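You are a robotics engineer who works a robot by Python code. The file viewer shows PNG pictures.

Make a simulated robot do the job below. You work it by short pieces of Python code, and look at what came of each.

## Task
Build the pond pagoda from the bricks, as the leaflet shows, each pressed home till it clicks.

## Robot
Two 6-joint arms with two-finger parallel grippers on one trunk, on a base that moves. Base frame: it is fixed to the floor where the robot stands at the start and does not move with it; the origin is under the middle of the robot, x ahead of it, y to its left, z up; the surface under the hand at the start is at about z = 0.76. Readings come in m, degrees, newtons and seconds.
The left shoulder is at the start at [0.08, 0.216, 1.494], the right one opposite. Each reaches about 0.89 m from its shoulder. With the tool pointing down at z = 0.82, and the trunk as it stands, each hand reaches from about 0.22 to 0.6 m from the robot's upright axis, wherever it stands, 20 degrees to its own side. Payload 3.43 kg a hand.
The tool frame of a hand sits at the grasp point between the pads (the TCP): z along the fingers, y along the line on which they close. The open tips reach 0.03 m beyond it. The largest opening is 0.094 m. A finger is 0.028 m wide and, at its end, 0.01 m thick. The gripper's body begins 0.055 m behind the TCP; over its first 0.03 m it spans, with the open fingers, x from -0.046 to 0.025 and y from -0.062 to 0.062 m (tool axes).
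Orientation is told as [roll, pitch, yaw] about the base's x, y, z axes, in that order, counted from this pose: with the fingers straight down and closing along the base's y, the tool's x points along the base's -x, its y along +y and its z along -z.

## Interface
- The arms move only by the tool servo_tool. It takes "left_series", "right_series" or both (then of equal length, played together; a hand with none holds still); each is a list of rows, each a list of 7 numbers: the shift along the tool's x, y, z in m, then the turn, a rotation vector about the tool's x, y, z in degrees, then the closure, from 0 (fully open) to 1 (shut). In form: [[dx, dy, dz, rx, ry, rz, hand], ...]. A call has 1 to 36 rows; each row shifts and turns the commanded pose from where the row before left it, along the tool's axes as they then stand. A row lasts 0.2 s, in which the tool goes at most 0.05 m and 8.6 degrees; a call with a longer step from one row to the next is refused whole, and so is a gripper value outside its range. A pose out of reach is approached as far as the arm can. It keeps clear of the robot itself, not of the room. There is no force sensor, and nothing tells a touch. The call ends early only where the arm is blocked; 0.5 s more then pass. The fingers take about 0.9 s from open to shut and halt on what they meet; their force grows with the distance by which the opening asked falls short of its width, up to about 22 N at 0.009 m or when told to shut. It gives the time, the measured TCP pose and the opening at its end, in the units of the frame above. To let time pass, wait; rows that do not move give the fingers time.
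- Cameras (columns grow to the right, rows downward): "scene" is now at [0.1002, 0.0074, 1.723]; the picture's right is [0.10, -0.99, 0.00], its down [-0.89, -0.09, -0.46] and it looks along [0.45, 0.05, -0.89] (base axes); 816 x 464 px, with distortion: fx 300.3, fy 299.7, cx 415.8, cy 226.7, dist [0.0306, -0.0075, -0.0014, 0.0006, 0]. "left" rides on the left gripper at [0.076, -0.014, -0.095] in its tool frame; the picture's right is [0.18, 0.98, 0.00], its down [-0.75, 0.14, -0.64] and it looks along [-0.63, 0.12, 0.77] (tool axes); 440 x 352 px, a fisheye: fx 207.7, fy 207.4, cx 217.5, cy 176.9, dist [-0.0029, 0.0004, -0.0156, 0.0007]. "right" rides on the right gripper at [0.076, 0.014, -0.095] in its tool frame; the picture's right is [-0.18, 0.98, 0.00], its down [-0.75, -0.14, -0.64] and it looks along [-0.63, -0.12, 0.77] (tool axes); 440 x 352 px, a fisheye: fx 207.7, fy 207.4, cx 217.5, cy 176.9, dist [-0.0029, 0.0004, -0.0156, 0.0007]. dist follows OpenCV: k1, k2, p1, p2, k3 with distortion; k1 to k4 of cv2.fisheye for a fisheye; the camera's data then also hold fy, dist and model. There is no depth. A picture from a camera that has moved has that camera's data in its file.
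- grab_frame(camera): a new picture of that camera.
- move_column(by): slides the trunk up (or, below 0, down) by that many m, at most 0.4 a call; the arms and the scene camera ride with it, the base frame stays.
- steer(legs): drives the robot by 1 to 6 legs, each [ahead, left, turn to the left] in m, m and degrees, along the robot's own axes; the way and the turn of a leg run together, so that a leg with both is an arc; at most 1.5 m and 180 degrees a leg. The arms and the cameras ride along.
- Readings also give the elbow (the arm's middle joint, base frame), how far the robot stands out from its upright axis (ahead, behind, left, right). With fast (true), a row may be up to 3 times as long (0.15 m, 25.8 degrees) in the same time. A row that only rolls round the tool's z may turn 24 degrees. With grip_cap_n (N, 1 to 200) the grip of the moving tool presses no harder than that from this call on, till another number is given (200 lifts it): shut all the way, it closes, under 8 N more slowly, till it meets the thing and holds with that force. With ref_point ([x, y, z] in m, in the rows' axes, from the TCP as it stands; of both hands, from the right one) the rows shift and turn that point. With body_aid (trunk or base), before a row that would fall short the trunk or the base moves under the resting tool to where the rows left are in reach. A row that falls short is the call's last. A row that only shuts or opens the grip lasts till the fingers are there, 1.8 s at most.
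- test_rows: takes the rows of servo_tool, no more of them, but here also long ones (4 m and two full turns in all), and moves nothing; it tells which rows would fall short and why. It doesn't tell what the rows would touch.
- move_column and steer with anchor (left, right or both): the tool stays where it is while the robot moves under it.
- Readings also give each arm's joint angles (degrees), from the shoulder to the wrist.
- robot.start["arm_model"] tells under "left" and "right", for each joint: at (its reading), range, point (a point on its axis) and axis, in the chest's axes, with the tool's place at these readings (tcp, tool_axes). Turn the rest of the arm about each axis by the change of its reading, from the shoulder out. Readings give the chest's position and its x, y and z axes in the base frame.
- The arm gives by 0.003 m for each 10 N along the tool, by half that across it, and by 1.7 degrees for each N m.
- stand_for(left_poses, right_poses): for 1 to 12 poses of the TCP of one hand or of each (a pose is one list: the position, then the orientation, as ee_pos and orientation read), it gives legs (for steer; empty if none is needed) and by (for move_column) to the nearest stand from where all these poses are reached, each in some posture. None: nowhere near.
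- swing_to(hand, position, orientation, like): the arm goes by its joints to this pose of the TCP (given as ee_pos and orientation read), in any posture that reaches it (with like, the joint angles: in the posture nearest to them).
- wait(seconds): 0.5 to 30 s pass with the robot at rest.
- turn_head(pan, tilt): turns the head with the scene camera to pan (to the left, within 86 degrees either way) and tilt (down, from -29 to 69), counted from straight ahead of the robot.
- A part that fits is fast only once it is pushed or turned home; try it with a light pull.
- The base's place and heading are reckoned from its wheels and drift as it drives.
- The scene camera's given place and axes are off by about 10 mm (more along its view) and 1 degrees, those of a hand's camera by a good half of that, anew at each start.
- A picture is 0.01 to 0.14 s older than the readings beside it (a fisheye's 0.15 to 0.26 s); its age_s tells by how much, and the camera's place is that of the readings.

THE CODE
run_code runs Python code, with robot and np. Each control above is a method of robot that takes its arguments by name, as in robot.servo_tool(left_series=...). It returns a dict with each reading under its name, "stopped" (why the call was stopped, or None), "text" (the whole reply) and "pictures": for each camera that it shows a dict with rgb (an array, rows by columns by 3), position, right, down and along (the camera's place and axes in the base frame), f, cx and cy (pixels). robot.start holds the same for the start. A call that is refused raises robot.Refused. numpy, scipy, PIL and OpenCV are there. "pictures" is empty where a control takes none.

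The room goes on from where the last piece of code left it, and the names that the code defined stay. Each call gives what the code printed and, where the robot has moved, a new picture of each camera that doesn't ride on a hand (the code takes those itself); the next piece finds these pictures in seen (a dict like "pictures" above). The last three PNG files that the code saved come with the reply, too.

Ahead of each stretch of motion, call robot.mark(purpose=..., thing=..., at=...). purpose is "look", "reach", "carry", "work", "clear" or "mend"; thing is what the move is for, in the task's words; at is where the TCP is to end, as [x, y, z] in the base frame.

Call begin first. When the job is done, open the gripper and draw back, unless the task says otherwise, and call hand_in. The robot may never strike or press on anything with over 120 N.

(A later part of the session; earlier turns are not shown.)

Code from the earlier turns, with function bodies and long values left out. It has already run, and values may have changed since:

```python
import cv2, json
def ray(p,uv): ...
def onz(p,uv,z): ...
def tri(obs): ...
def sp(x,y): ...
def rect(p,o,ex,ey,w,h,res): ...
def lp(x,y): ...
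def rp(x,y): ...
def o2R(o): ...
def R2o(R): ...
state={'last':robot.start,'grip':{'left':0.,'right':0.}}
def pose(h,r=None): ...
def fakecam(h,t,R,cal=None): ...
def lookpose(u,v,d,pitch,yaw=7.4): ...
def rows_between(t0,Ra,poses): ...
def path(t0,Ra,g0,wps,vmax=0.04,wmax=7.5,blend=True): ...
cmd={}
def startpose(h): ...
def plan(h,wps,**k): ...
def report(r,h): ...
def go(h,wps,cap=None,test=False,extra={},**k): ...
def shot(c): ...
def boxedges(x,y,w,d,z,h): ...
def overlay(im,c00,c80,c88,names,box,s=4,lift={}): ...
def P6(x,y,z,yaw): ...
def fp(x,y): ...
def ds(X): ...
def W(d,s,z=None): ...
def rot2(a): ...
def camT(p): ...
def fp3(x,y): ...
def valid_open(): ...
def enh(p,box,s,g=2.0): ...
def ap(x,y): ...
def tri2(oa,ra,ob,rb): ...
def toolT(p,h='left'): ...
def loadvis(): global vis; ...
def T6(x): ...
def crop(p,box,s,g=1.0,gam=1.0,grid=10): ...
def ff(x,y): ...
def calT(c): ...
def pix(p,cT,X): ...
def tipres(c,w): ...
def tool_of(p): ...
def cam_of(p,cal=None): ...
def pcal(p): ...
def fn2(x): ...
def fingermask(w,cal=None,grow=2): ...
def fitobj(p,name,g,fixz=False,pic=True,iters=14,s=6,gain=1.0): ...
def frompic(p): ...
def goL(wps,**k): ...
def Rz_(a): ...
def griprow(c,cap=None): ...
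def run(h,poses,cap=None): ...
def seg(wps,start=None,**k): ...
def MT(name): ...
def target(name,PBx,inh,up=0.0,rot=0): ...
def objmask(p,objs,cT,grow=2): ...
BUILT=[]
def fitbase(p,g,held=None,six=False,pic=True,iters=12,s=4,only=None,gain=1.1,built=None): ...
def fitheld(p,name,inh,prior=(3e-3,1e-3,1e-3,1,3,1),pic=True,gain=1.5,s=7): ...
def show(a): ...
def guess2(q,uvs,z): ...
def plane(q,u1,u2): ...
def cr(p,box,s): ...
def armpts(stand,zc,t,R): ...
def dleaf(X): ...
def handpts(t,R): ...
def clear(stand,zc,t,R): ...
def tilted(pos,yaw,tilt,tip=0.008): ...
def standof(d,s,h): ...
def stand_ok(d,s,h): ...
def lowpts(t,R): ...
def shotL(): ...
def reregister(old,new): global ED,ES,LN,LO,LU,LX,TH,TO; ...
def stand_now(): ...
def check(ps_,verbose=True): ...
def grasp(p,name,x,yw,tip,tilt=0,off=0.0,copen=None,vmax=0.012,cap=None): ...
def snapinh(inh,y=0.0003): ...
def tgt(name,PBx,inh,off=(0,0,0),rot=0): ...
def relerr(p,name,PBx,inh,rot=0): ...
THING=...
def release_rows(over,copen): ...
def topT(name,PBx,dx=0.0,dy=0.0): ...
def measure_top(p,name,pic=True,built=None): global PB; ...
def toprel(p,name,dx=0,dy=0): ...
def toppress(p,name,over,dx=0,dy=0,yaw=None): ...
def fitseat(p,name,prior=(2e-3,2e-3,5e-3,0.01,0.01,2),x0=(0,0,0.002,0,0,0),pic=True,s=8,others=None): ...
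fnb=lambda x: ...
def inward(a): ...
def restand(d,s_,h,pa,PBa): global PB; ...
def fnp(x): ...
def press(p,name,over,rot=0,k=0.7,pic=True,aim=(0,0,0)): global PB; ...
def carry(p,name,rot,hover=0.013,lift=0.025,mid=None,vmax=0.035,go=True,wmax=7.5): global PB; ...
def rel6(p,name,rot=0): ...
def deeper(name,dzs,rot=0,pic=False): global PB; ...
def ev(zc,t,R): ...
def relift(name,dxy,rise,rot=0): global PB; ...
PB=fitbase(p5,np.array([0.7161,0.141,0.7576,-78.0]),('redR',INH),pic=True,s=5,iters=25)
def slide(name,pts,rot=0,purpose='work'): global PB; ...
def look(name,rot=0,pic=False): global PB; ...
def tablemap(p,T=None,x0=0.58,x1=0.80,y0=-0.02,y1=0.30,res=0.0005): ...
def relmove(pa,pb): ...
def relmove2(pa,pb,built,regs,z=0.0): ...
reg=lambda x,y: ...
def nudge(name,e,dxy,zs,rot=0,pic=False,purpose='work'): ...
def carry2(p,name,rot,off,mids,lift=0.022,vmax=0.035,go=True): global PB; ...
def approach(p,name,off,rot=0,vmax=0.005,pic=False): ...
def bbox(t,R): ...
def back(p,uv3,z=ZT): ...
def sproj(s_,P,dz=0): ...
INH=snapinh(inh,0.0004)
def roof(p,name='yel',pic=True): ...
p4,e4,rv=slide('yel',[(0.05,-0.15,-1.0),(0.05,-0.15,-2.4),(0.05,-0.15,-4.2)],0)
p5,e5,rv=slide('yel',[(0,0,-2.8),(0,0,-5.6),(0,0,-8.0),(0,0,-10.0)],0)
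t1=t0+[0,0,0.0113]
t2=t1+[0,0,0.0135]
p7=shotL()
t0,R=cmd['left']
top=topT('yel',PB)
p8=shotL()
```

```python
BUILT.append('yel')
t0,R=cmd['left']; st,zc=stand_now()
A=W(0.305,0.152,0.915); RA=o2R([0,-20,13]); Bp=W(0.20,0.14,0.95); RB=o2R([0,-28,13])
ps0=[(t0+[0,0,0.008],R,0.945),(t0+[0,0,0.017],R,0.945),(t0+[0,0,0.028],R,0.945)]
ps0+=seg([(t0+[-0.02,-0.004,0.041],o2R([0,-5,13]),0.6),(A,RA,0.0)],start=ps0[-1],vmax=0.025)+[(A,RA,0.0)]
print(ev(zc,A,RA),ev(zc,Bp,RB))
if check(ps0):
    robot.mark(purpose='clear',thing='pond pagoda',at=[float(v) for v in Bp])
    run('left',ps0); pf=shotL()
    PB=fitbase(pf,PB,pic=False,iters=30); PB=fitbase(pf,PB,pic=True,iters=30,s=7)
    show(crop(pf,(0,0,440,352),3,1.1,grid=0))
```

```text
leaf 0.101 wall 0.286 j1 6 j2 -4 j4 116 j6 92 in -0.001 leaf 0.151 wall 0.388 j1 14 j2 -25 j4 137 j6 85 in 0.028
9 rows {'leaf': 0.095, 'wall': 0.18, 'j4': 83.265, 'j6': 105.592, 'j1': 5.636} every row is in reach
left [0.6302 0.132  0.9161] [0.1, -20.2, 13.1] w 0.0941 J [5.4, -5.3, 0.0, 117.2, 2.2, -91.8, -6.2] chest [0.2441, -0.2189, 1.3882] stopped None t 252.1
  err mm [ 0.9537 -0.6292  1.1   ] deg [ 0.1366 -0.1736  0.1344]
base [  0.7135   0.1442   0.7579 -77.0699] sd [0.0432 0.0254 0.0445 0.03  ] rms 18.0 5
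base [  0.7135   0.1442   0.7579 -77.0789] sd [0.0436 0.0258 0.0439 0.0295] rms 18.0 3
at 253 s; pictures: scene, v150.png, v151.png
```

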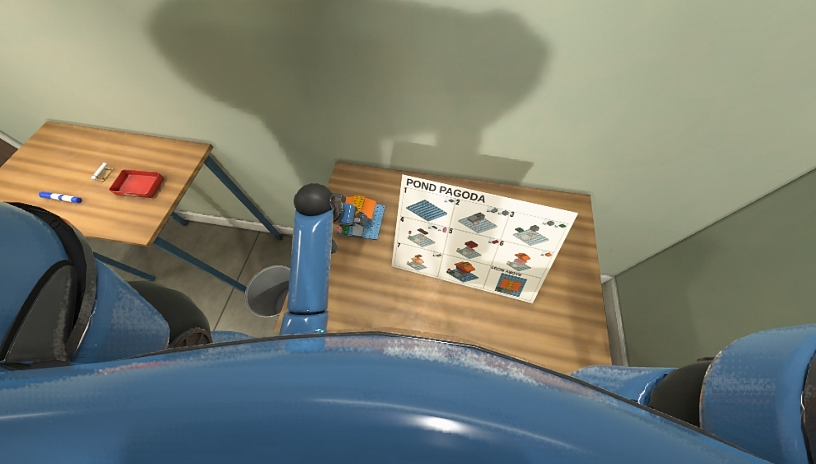

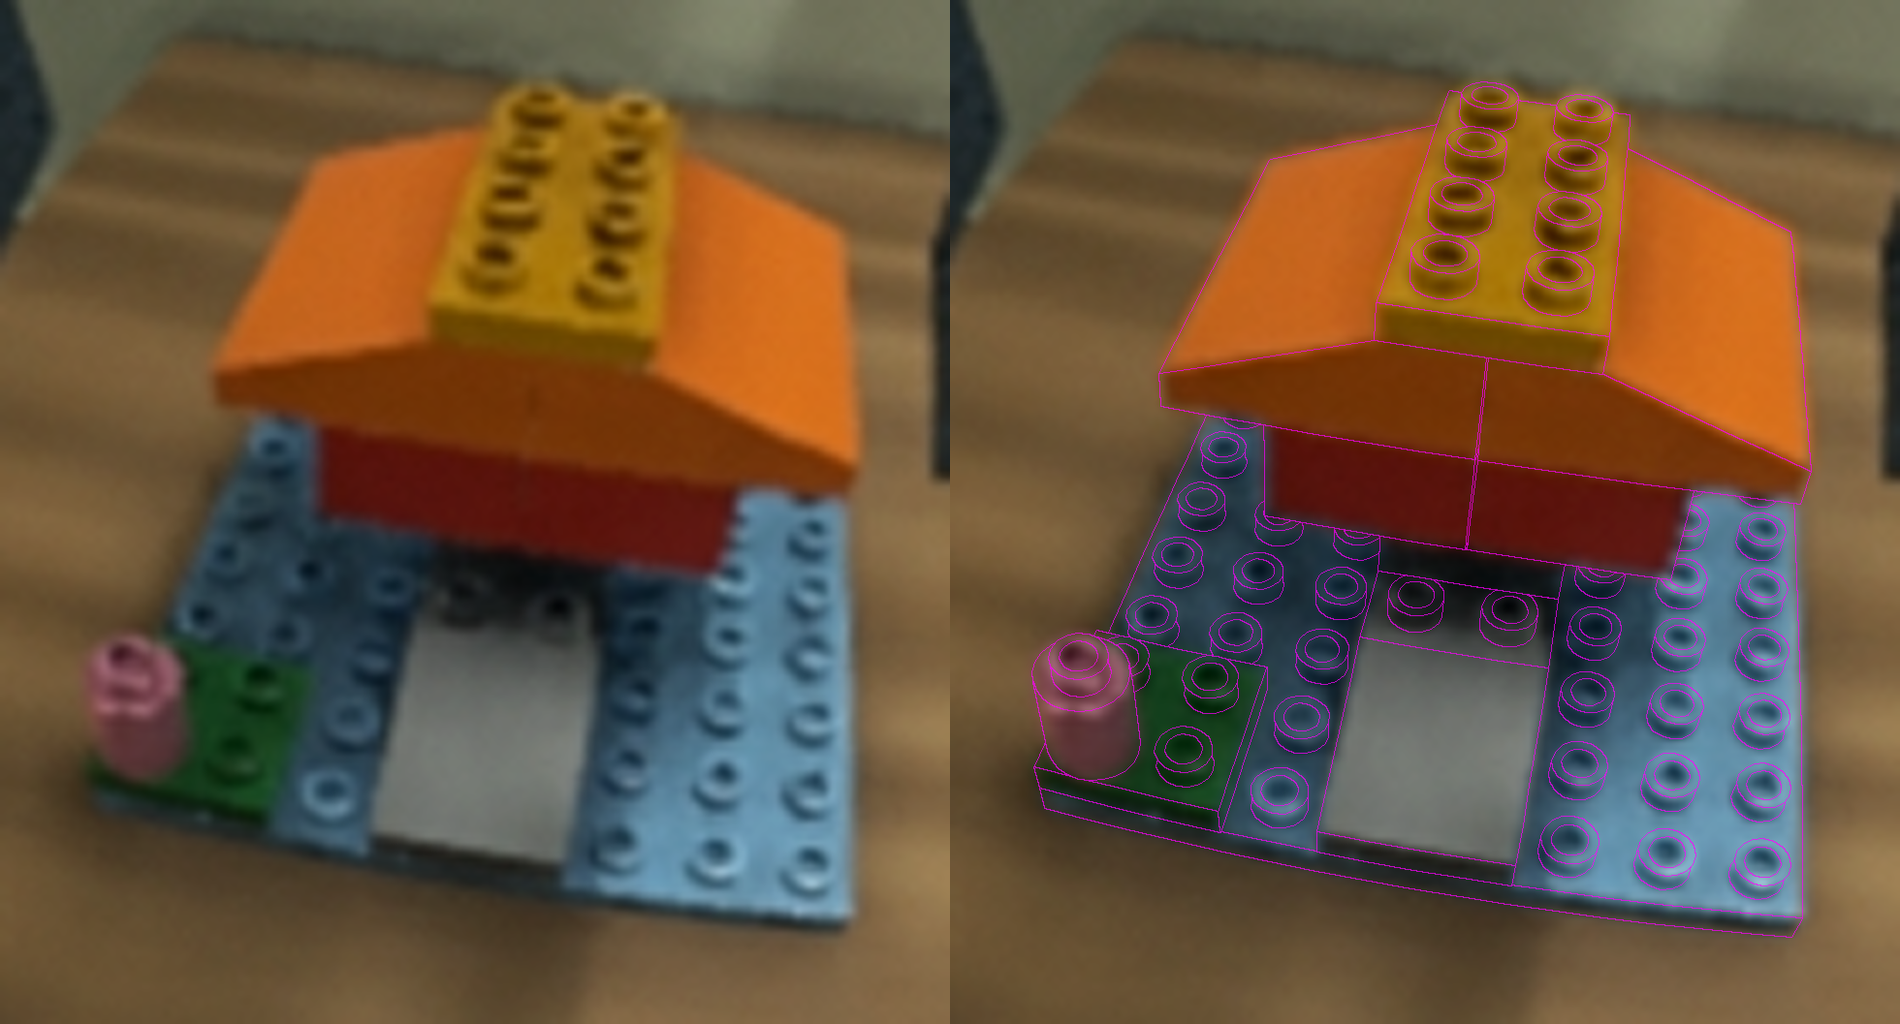

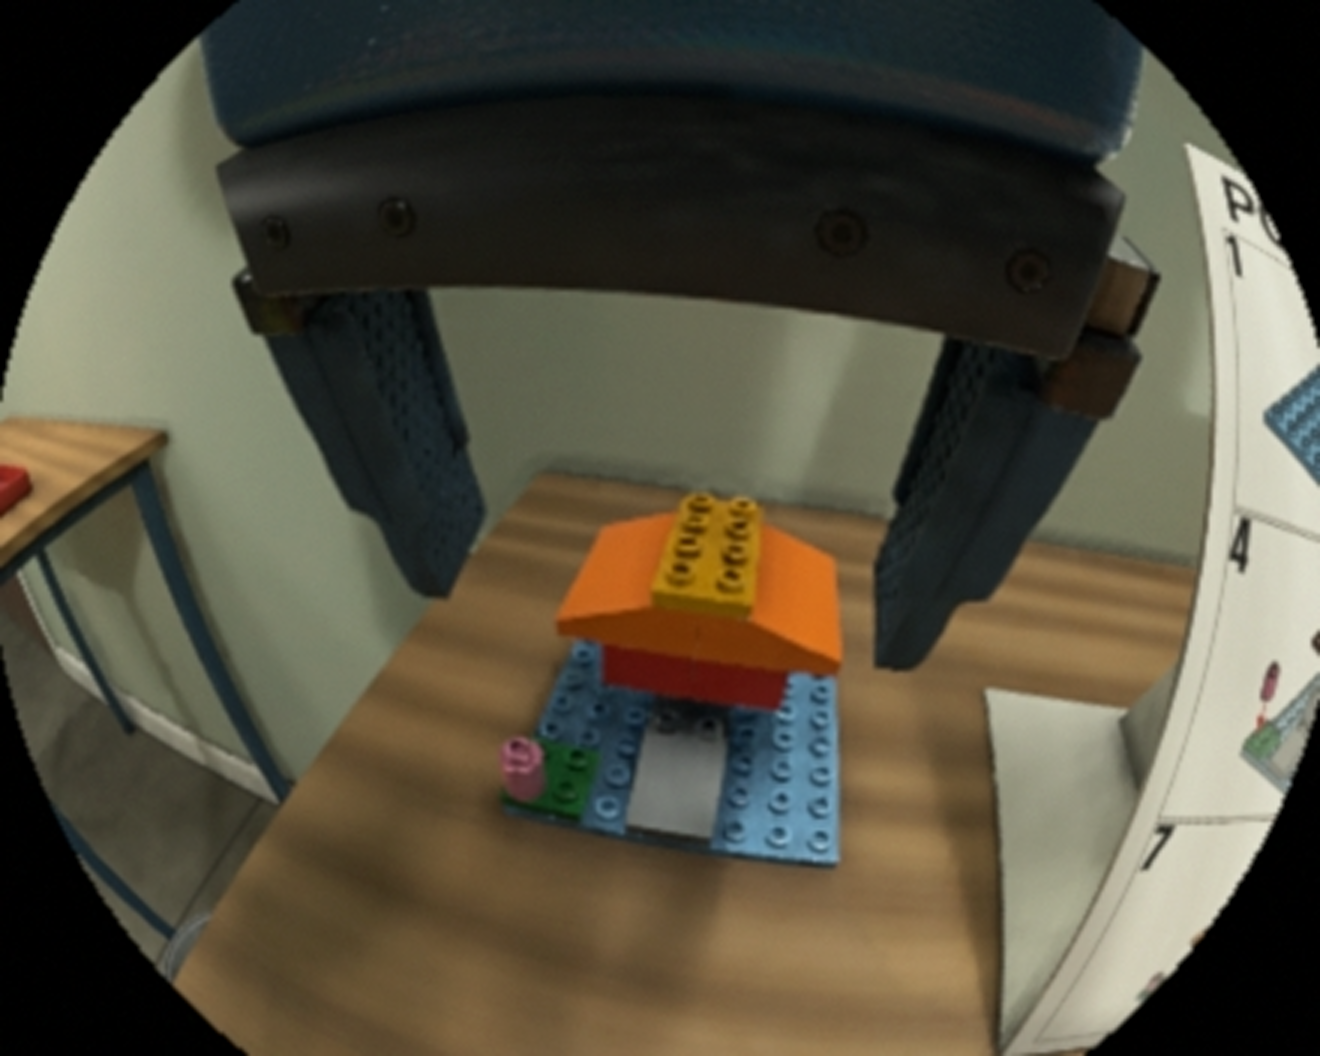

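```python
for n in ('slope','green','pink','redL','redR','orL','orR','yel'):
    fitseat(pf,n,x0=(0,0,0.0008,0,0,0),prior=(1e-4,1e-4,5e-3,0.01,0.01,0.1),pic=False)
acc=np.mean([robot.grab_frame(camera='scene')['pictures']['scene']['rgb'].astype(float) for _ in range(6)],0).astype(np.uint8)
show(cv2.resize(acc[165:312,385:585],None,fx=9,fy=9,interpolation=cv2.INTER_LANCZOS4))
```

```text
slope offset from seat [ 0.06 -0.01  0.69  0.   -0.    0.03] sd [0.04 0.09 0.14 0.01 0.01 0.09] 13
green offset from seat [ 0.03  0.04 -0.44 -0.   -0.   -0.  ] sd [0.09 0.09 0.24 0.01 0.01 0.1 ] 2
pink offset from seat [ 0.   -0.02 -0.58  0.    0.    0.  ] sd [0.08 0.09 0.18 0.01 0.01 0.1 ] 8
redL offset from seat [ 0.17  0.07  0.47 -0.    0.    0.06] sd [0.08 0.09 0.18 0.01 0.01 0.09] 13
redR offset from seat [-0.04 -0.    0.43 -0.   -0.   -0.02] sd [0.07 0.1  0.16 0.01 0.01 0.09] 5
orL offset from seat [ 0.15 -0.01  0.33 -0.    0.   -0.09] sd [0.05 0.08 0.08 0.01 0.01 0.07] 13
orR offset from seat [-0.17  0.12  0.13 -0.    0.    0.09] sd [0.05 0.08 0.07 0.01 0.01 0.08] 13
yel offset from seat [ 0.05  0.08 -0.14 -0.   -0.   -0.06] sd [0.05 0.08 0.07 0.01 0.01 0.08] 2
at 253 s; pictures: v152.png
```

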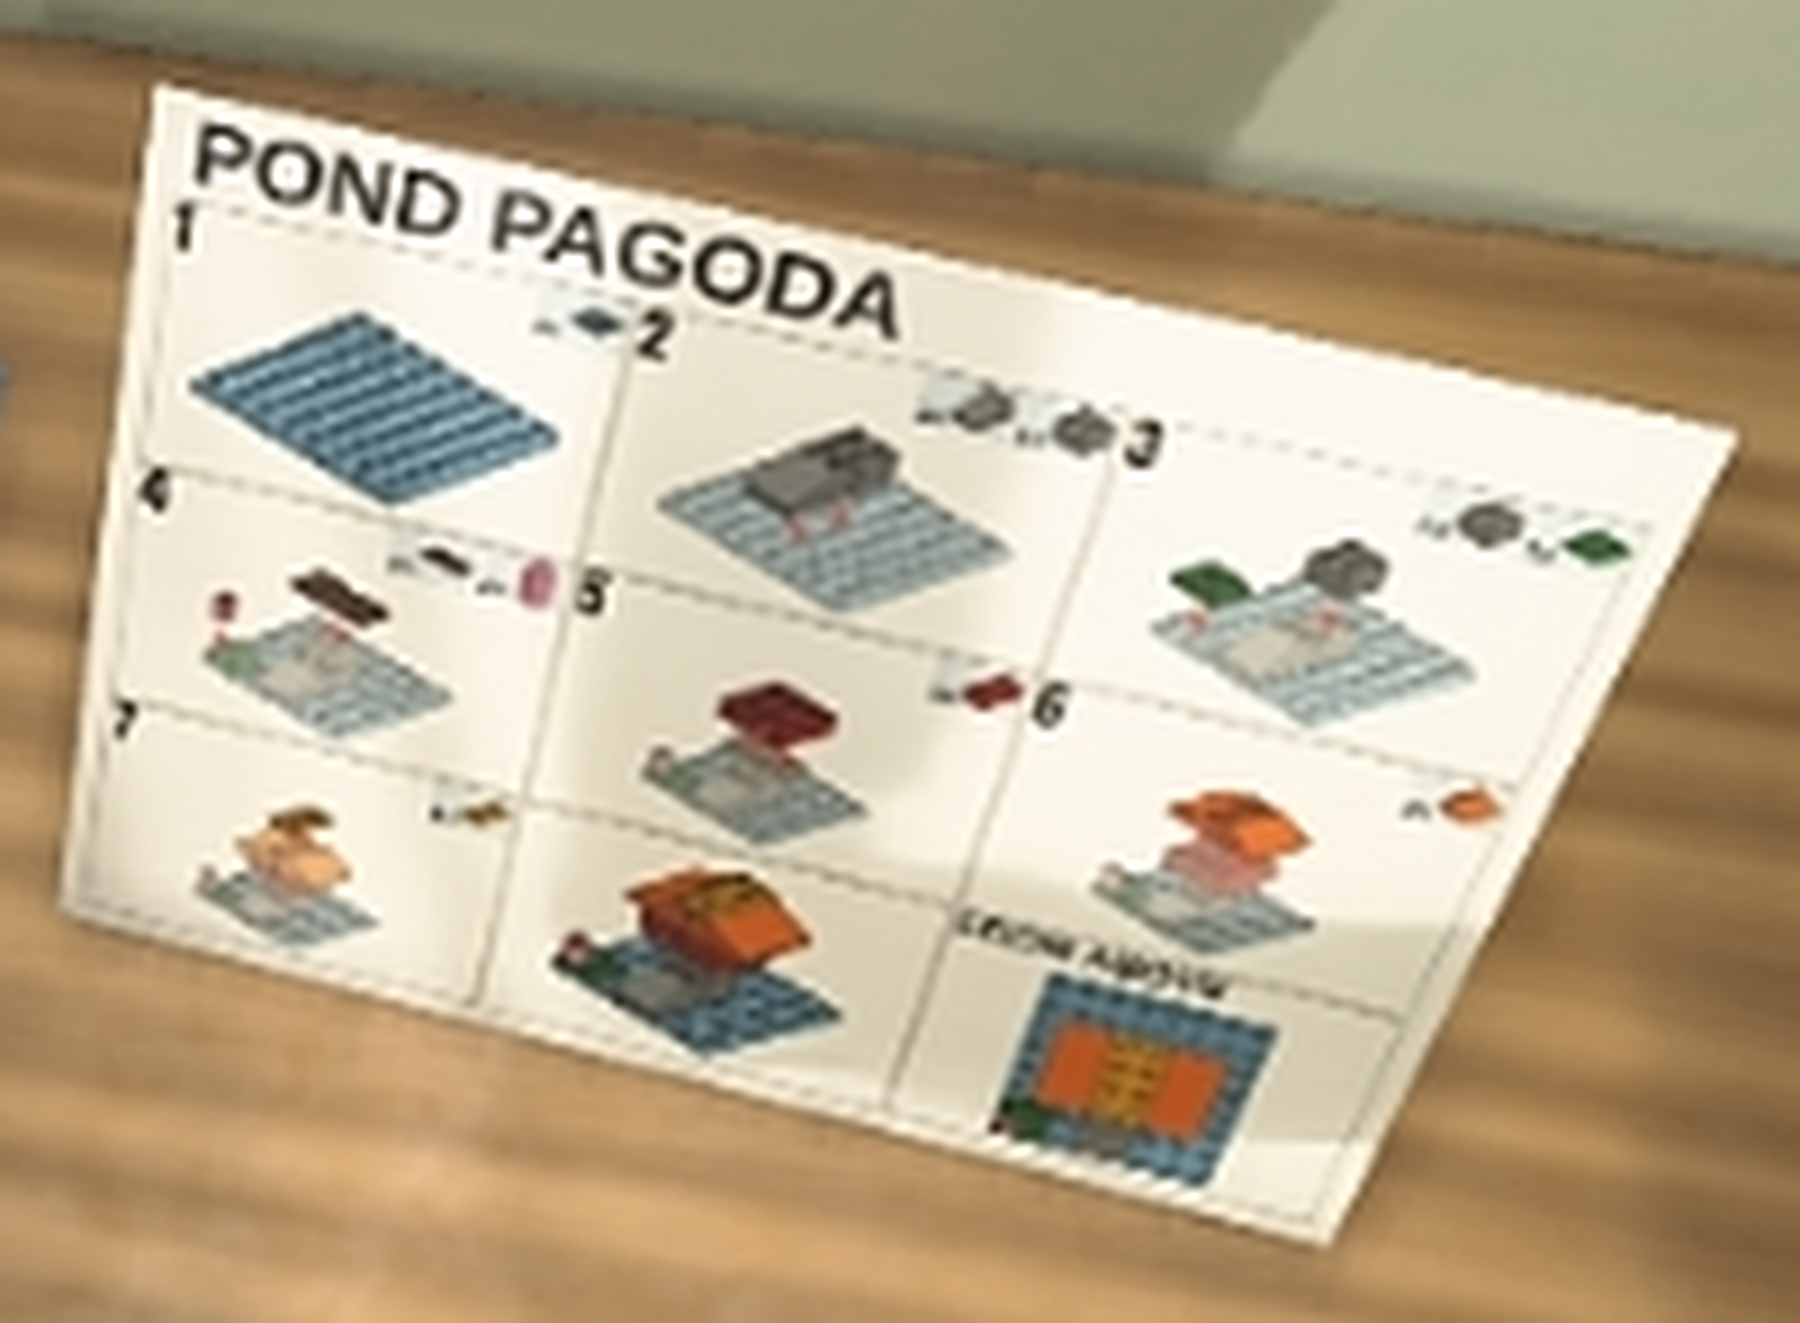

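```python
fitseat(pf,'slope',x0=(0,0,0.0,0,0,0),prior=(1e-4,1e-4,5e-3,0.01,0.01,0.1),pic=False)
Bp=W(0.215,0.14,0.945); RB=o2R([0,-24,13])
ps_=seg([(Bp,RB,0.0)],vmax=0.03)
if check(ps_):
    run('left',ps_); pz=shotL(); PB=fitbase(pz,PB,pic=True,iters=30,s=8); print(state['last']['left_gripper_width'],state['last']['right_gripper_width'])
```

```text
slope offset from seat [0.07 0.04 0.62 0.   0.   0.02] sd [0.04 0.08 0.15 0.01 0.01 0.09] 6
5 rows {'leaf': 0.104, 'wall': 0.298, 'j4': 119.747, 'j6': 92.051, 'j1': 12.289} every row is in reach
left [0.5386 0.1232 0.9464] [0.1, -24.0, 13.0] w 0.0941 J [11.9, -20.4, 0.0, 134.9, 5.2, -91.0, -12.0] chest [0.2425, -0.2196, 1.3889] stopped None t 254.0
  err mm [-0.3189 -0.2121  1.4   ] deg [0.089  0.0206 0.0407]
base [  0.7132   0.1438   0.7578 -77.2272] sd [0.0721 0.0369 0.0667 0.05  ] rms 17.6 29
0.0941 0.0941
at 254 s; pictures: scene, v153.png
```

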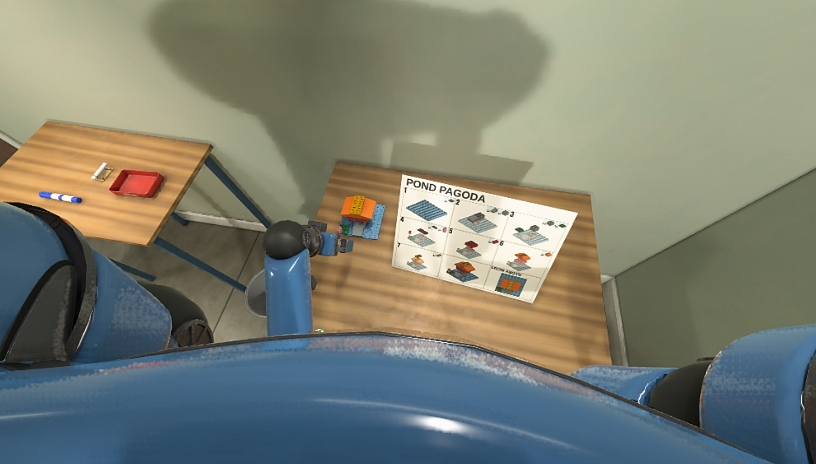

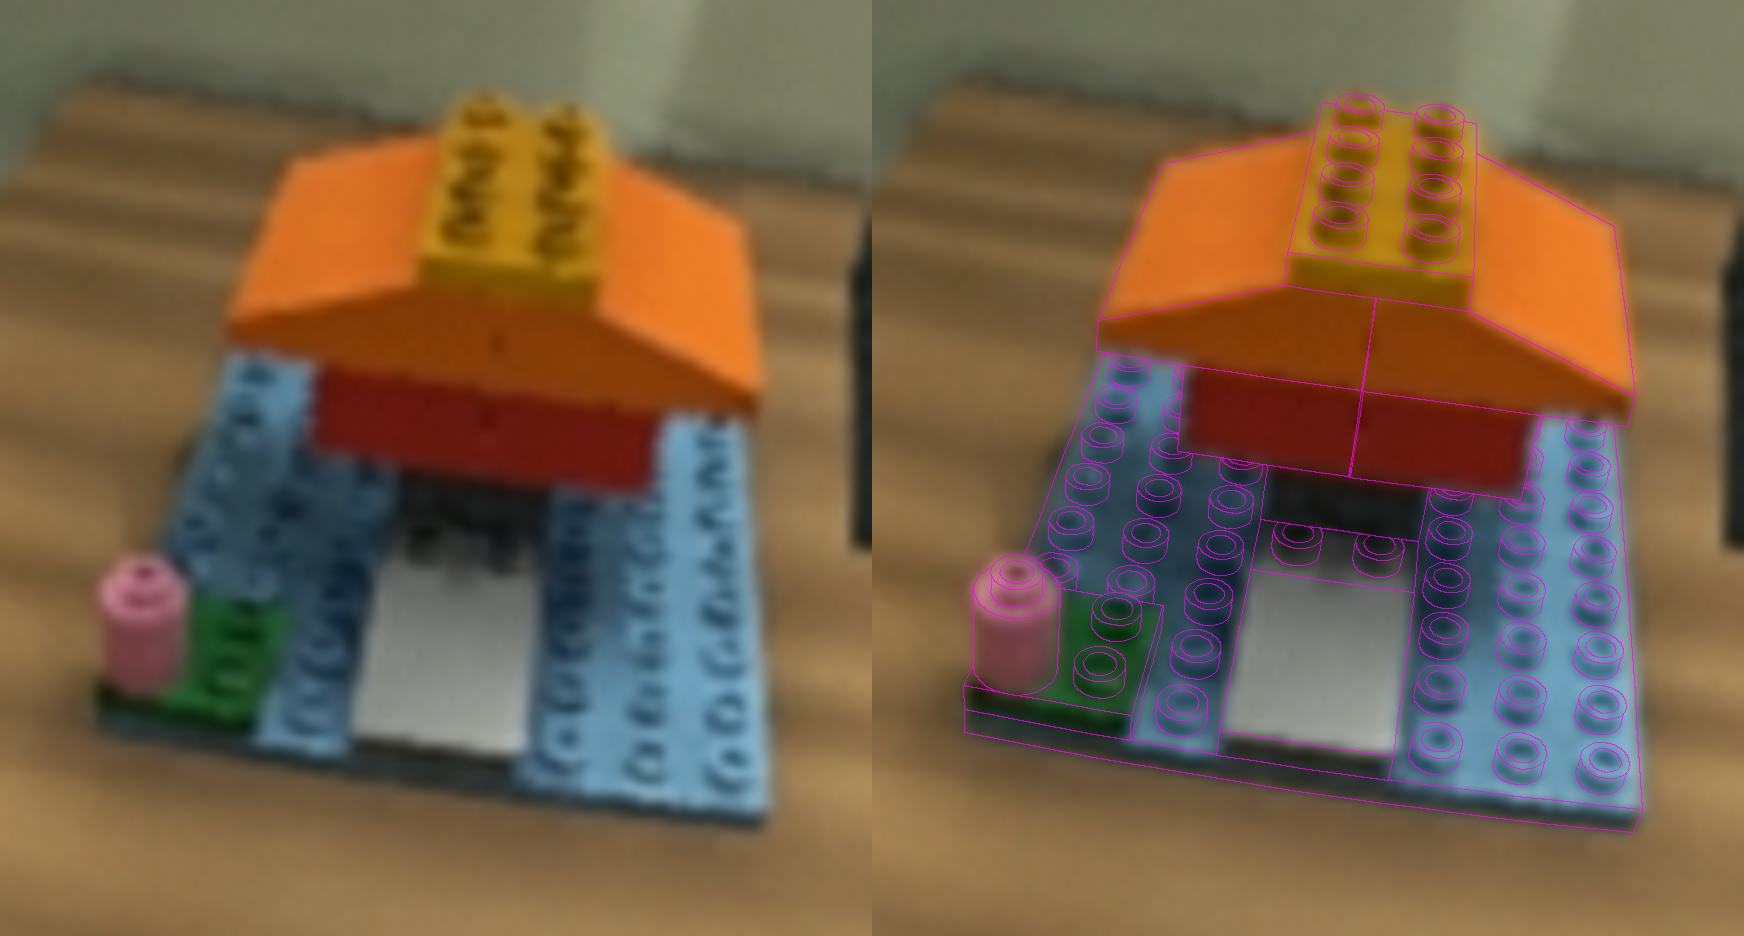

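Request:
hand_in()

```text
Handed in.
```

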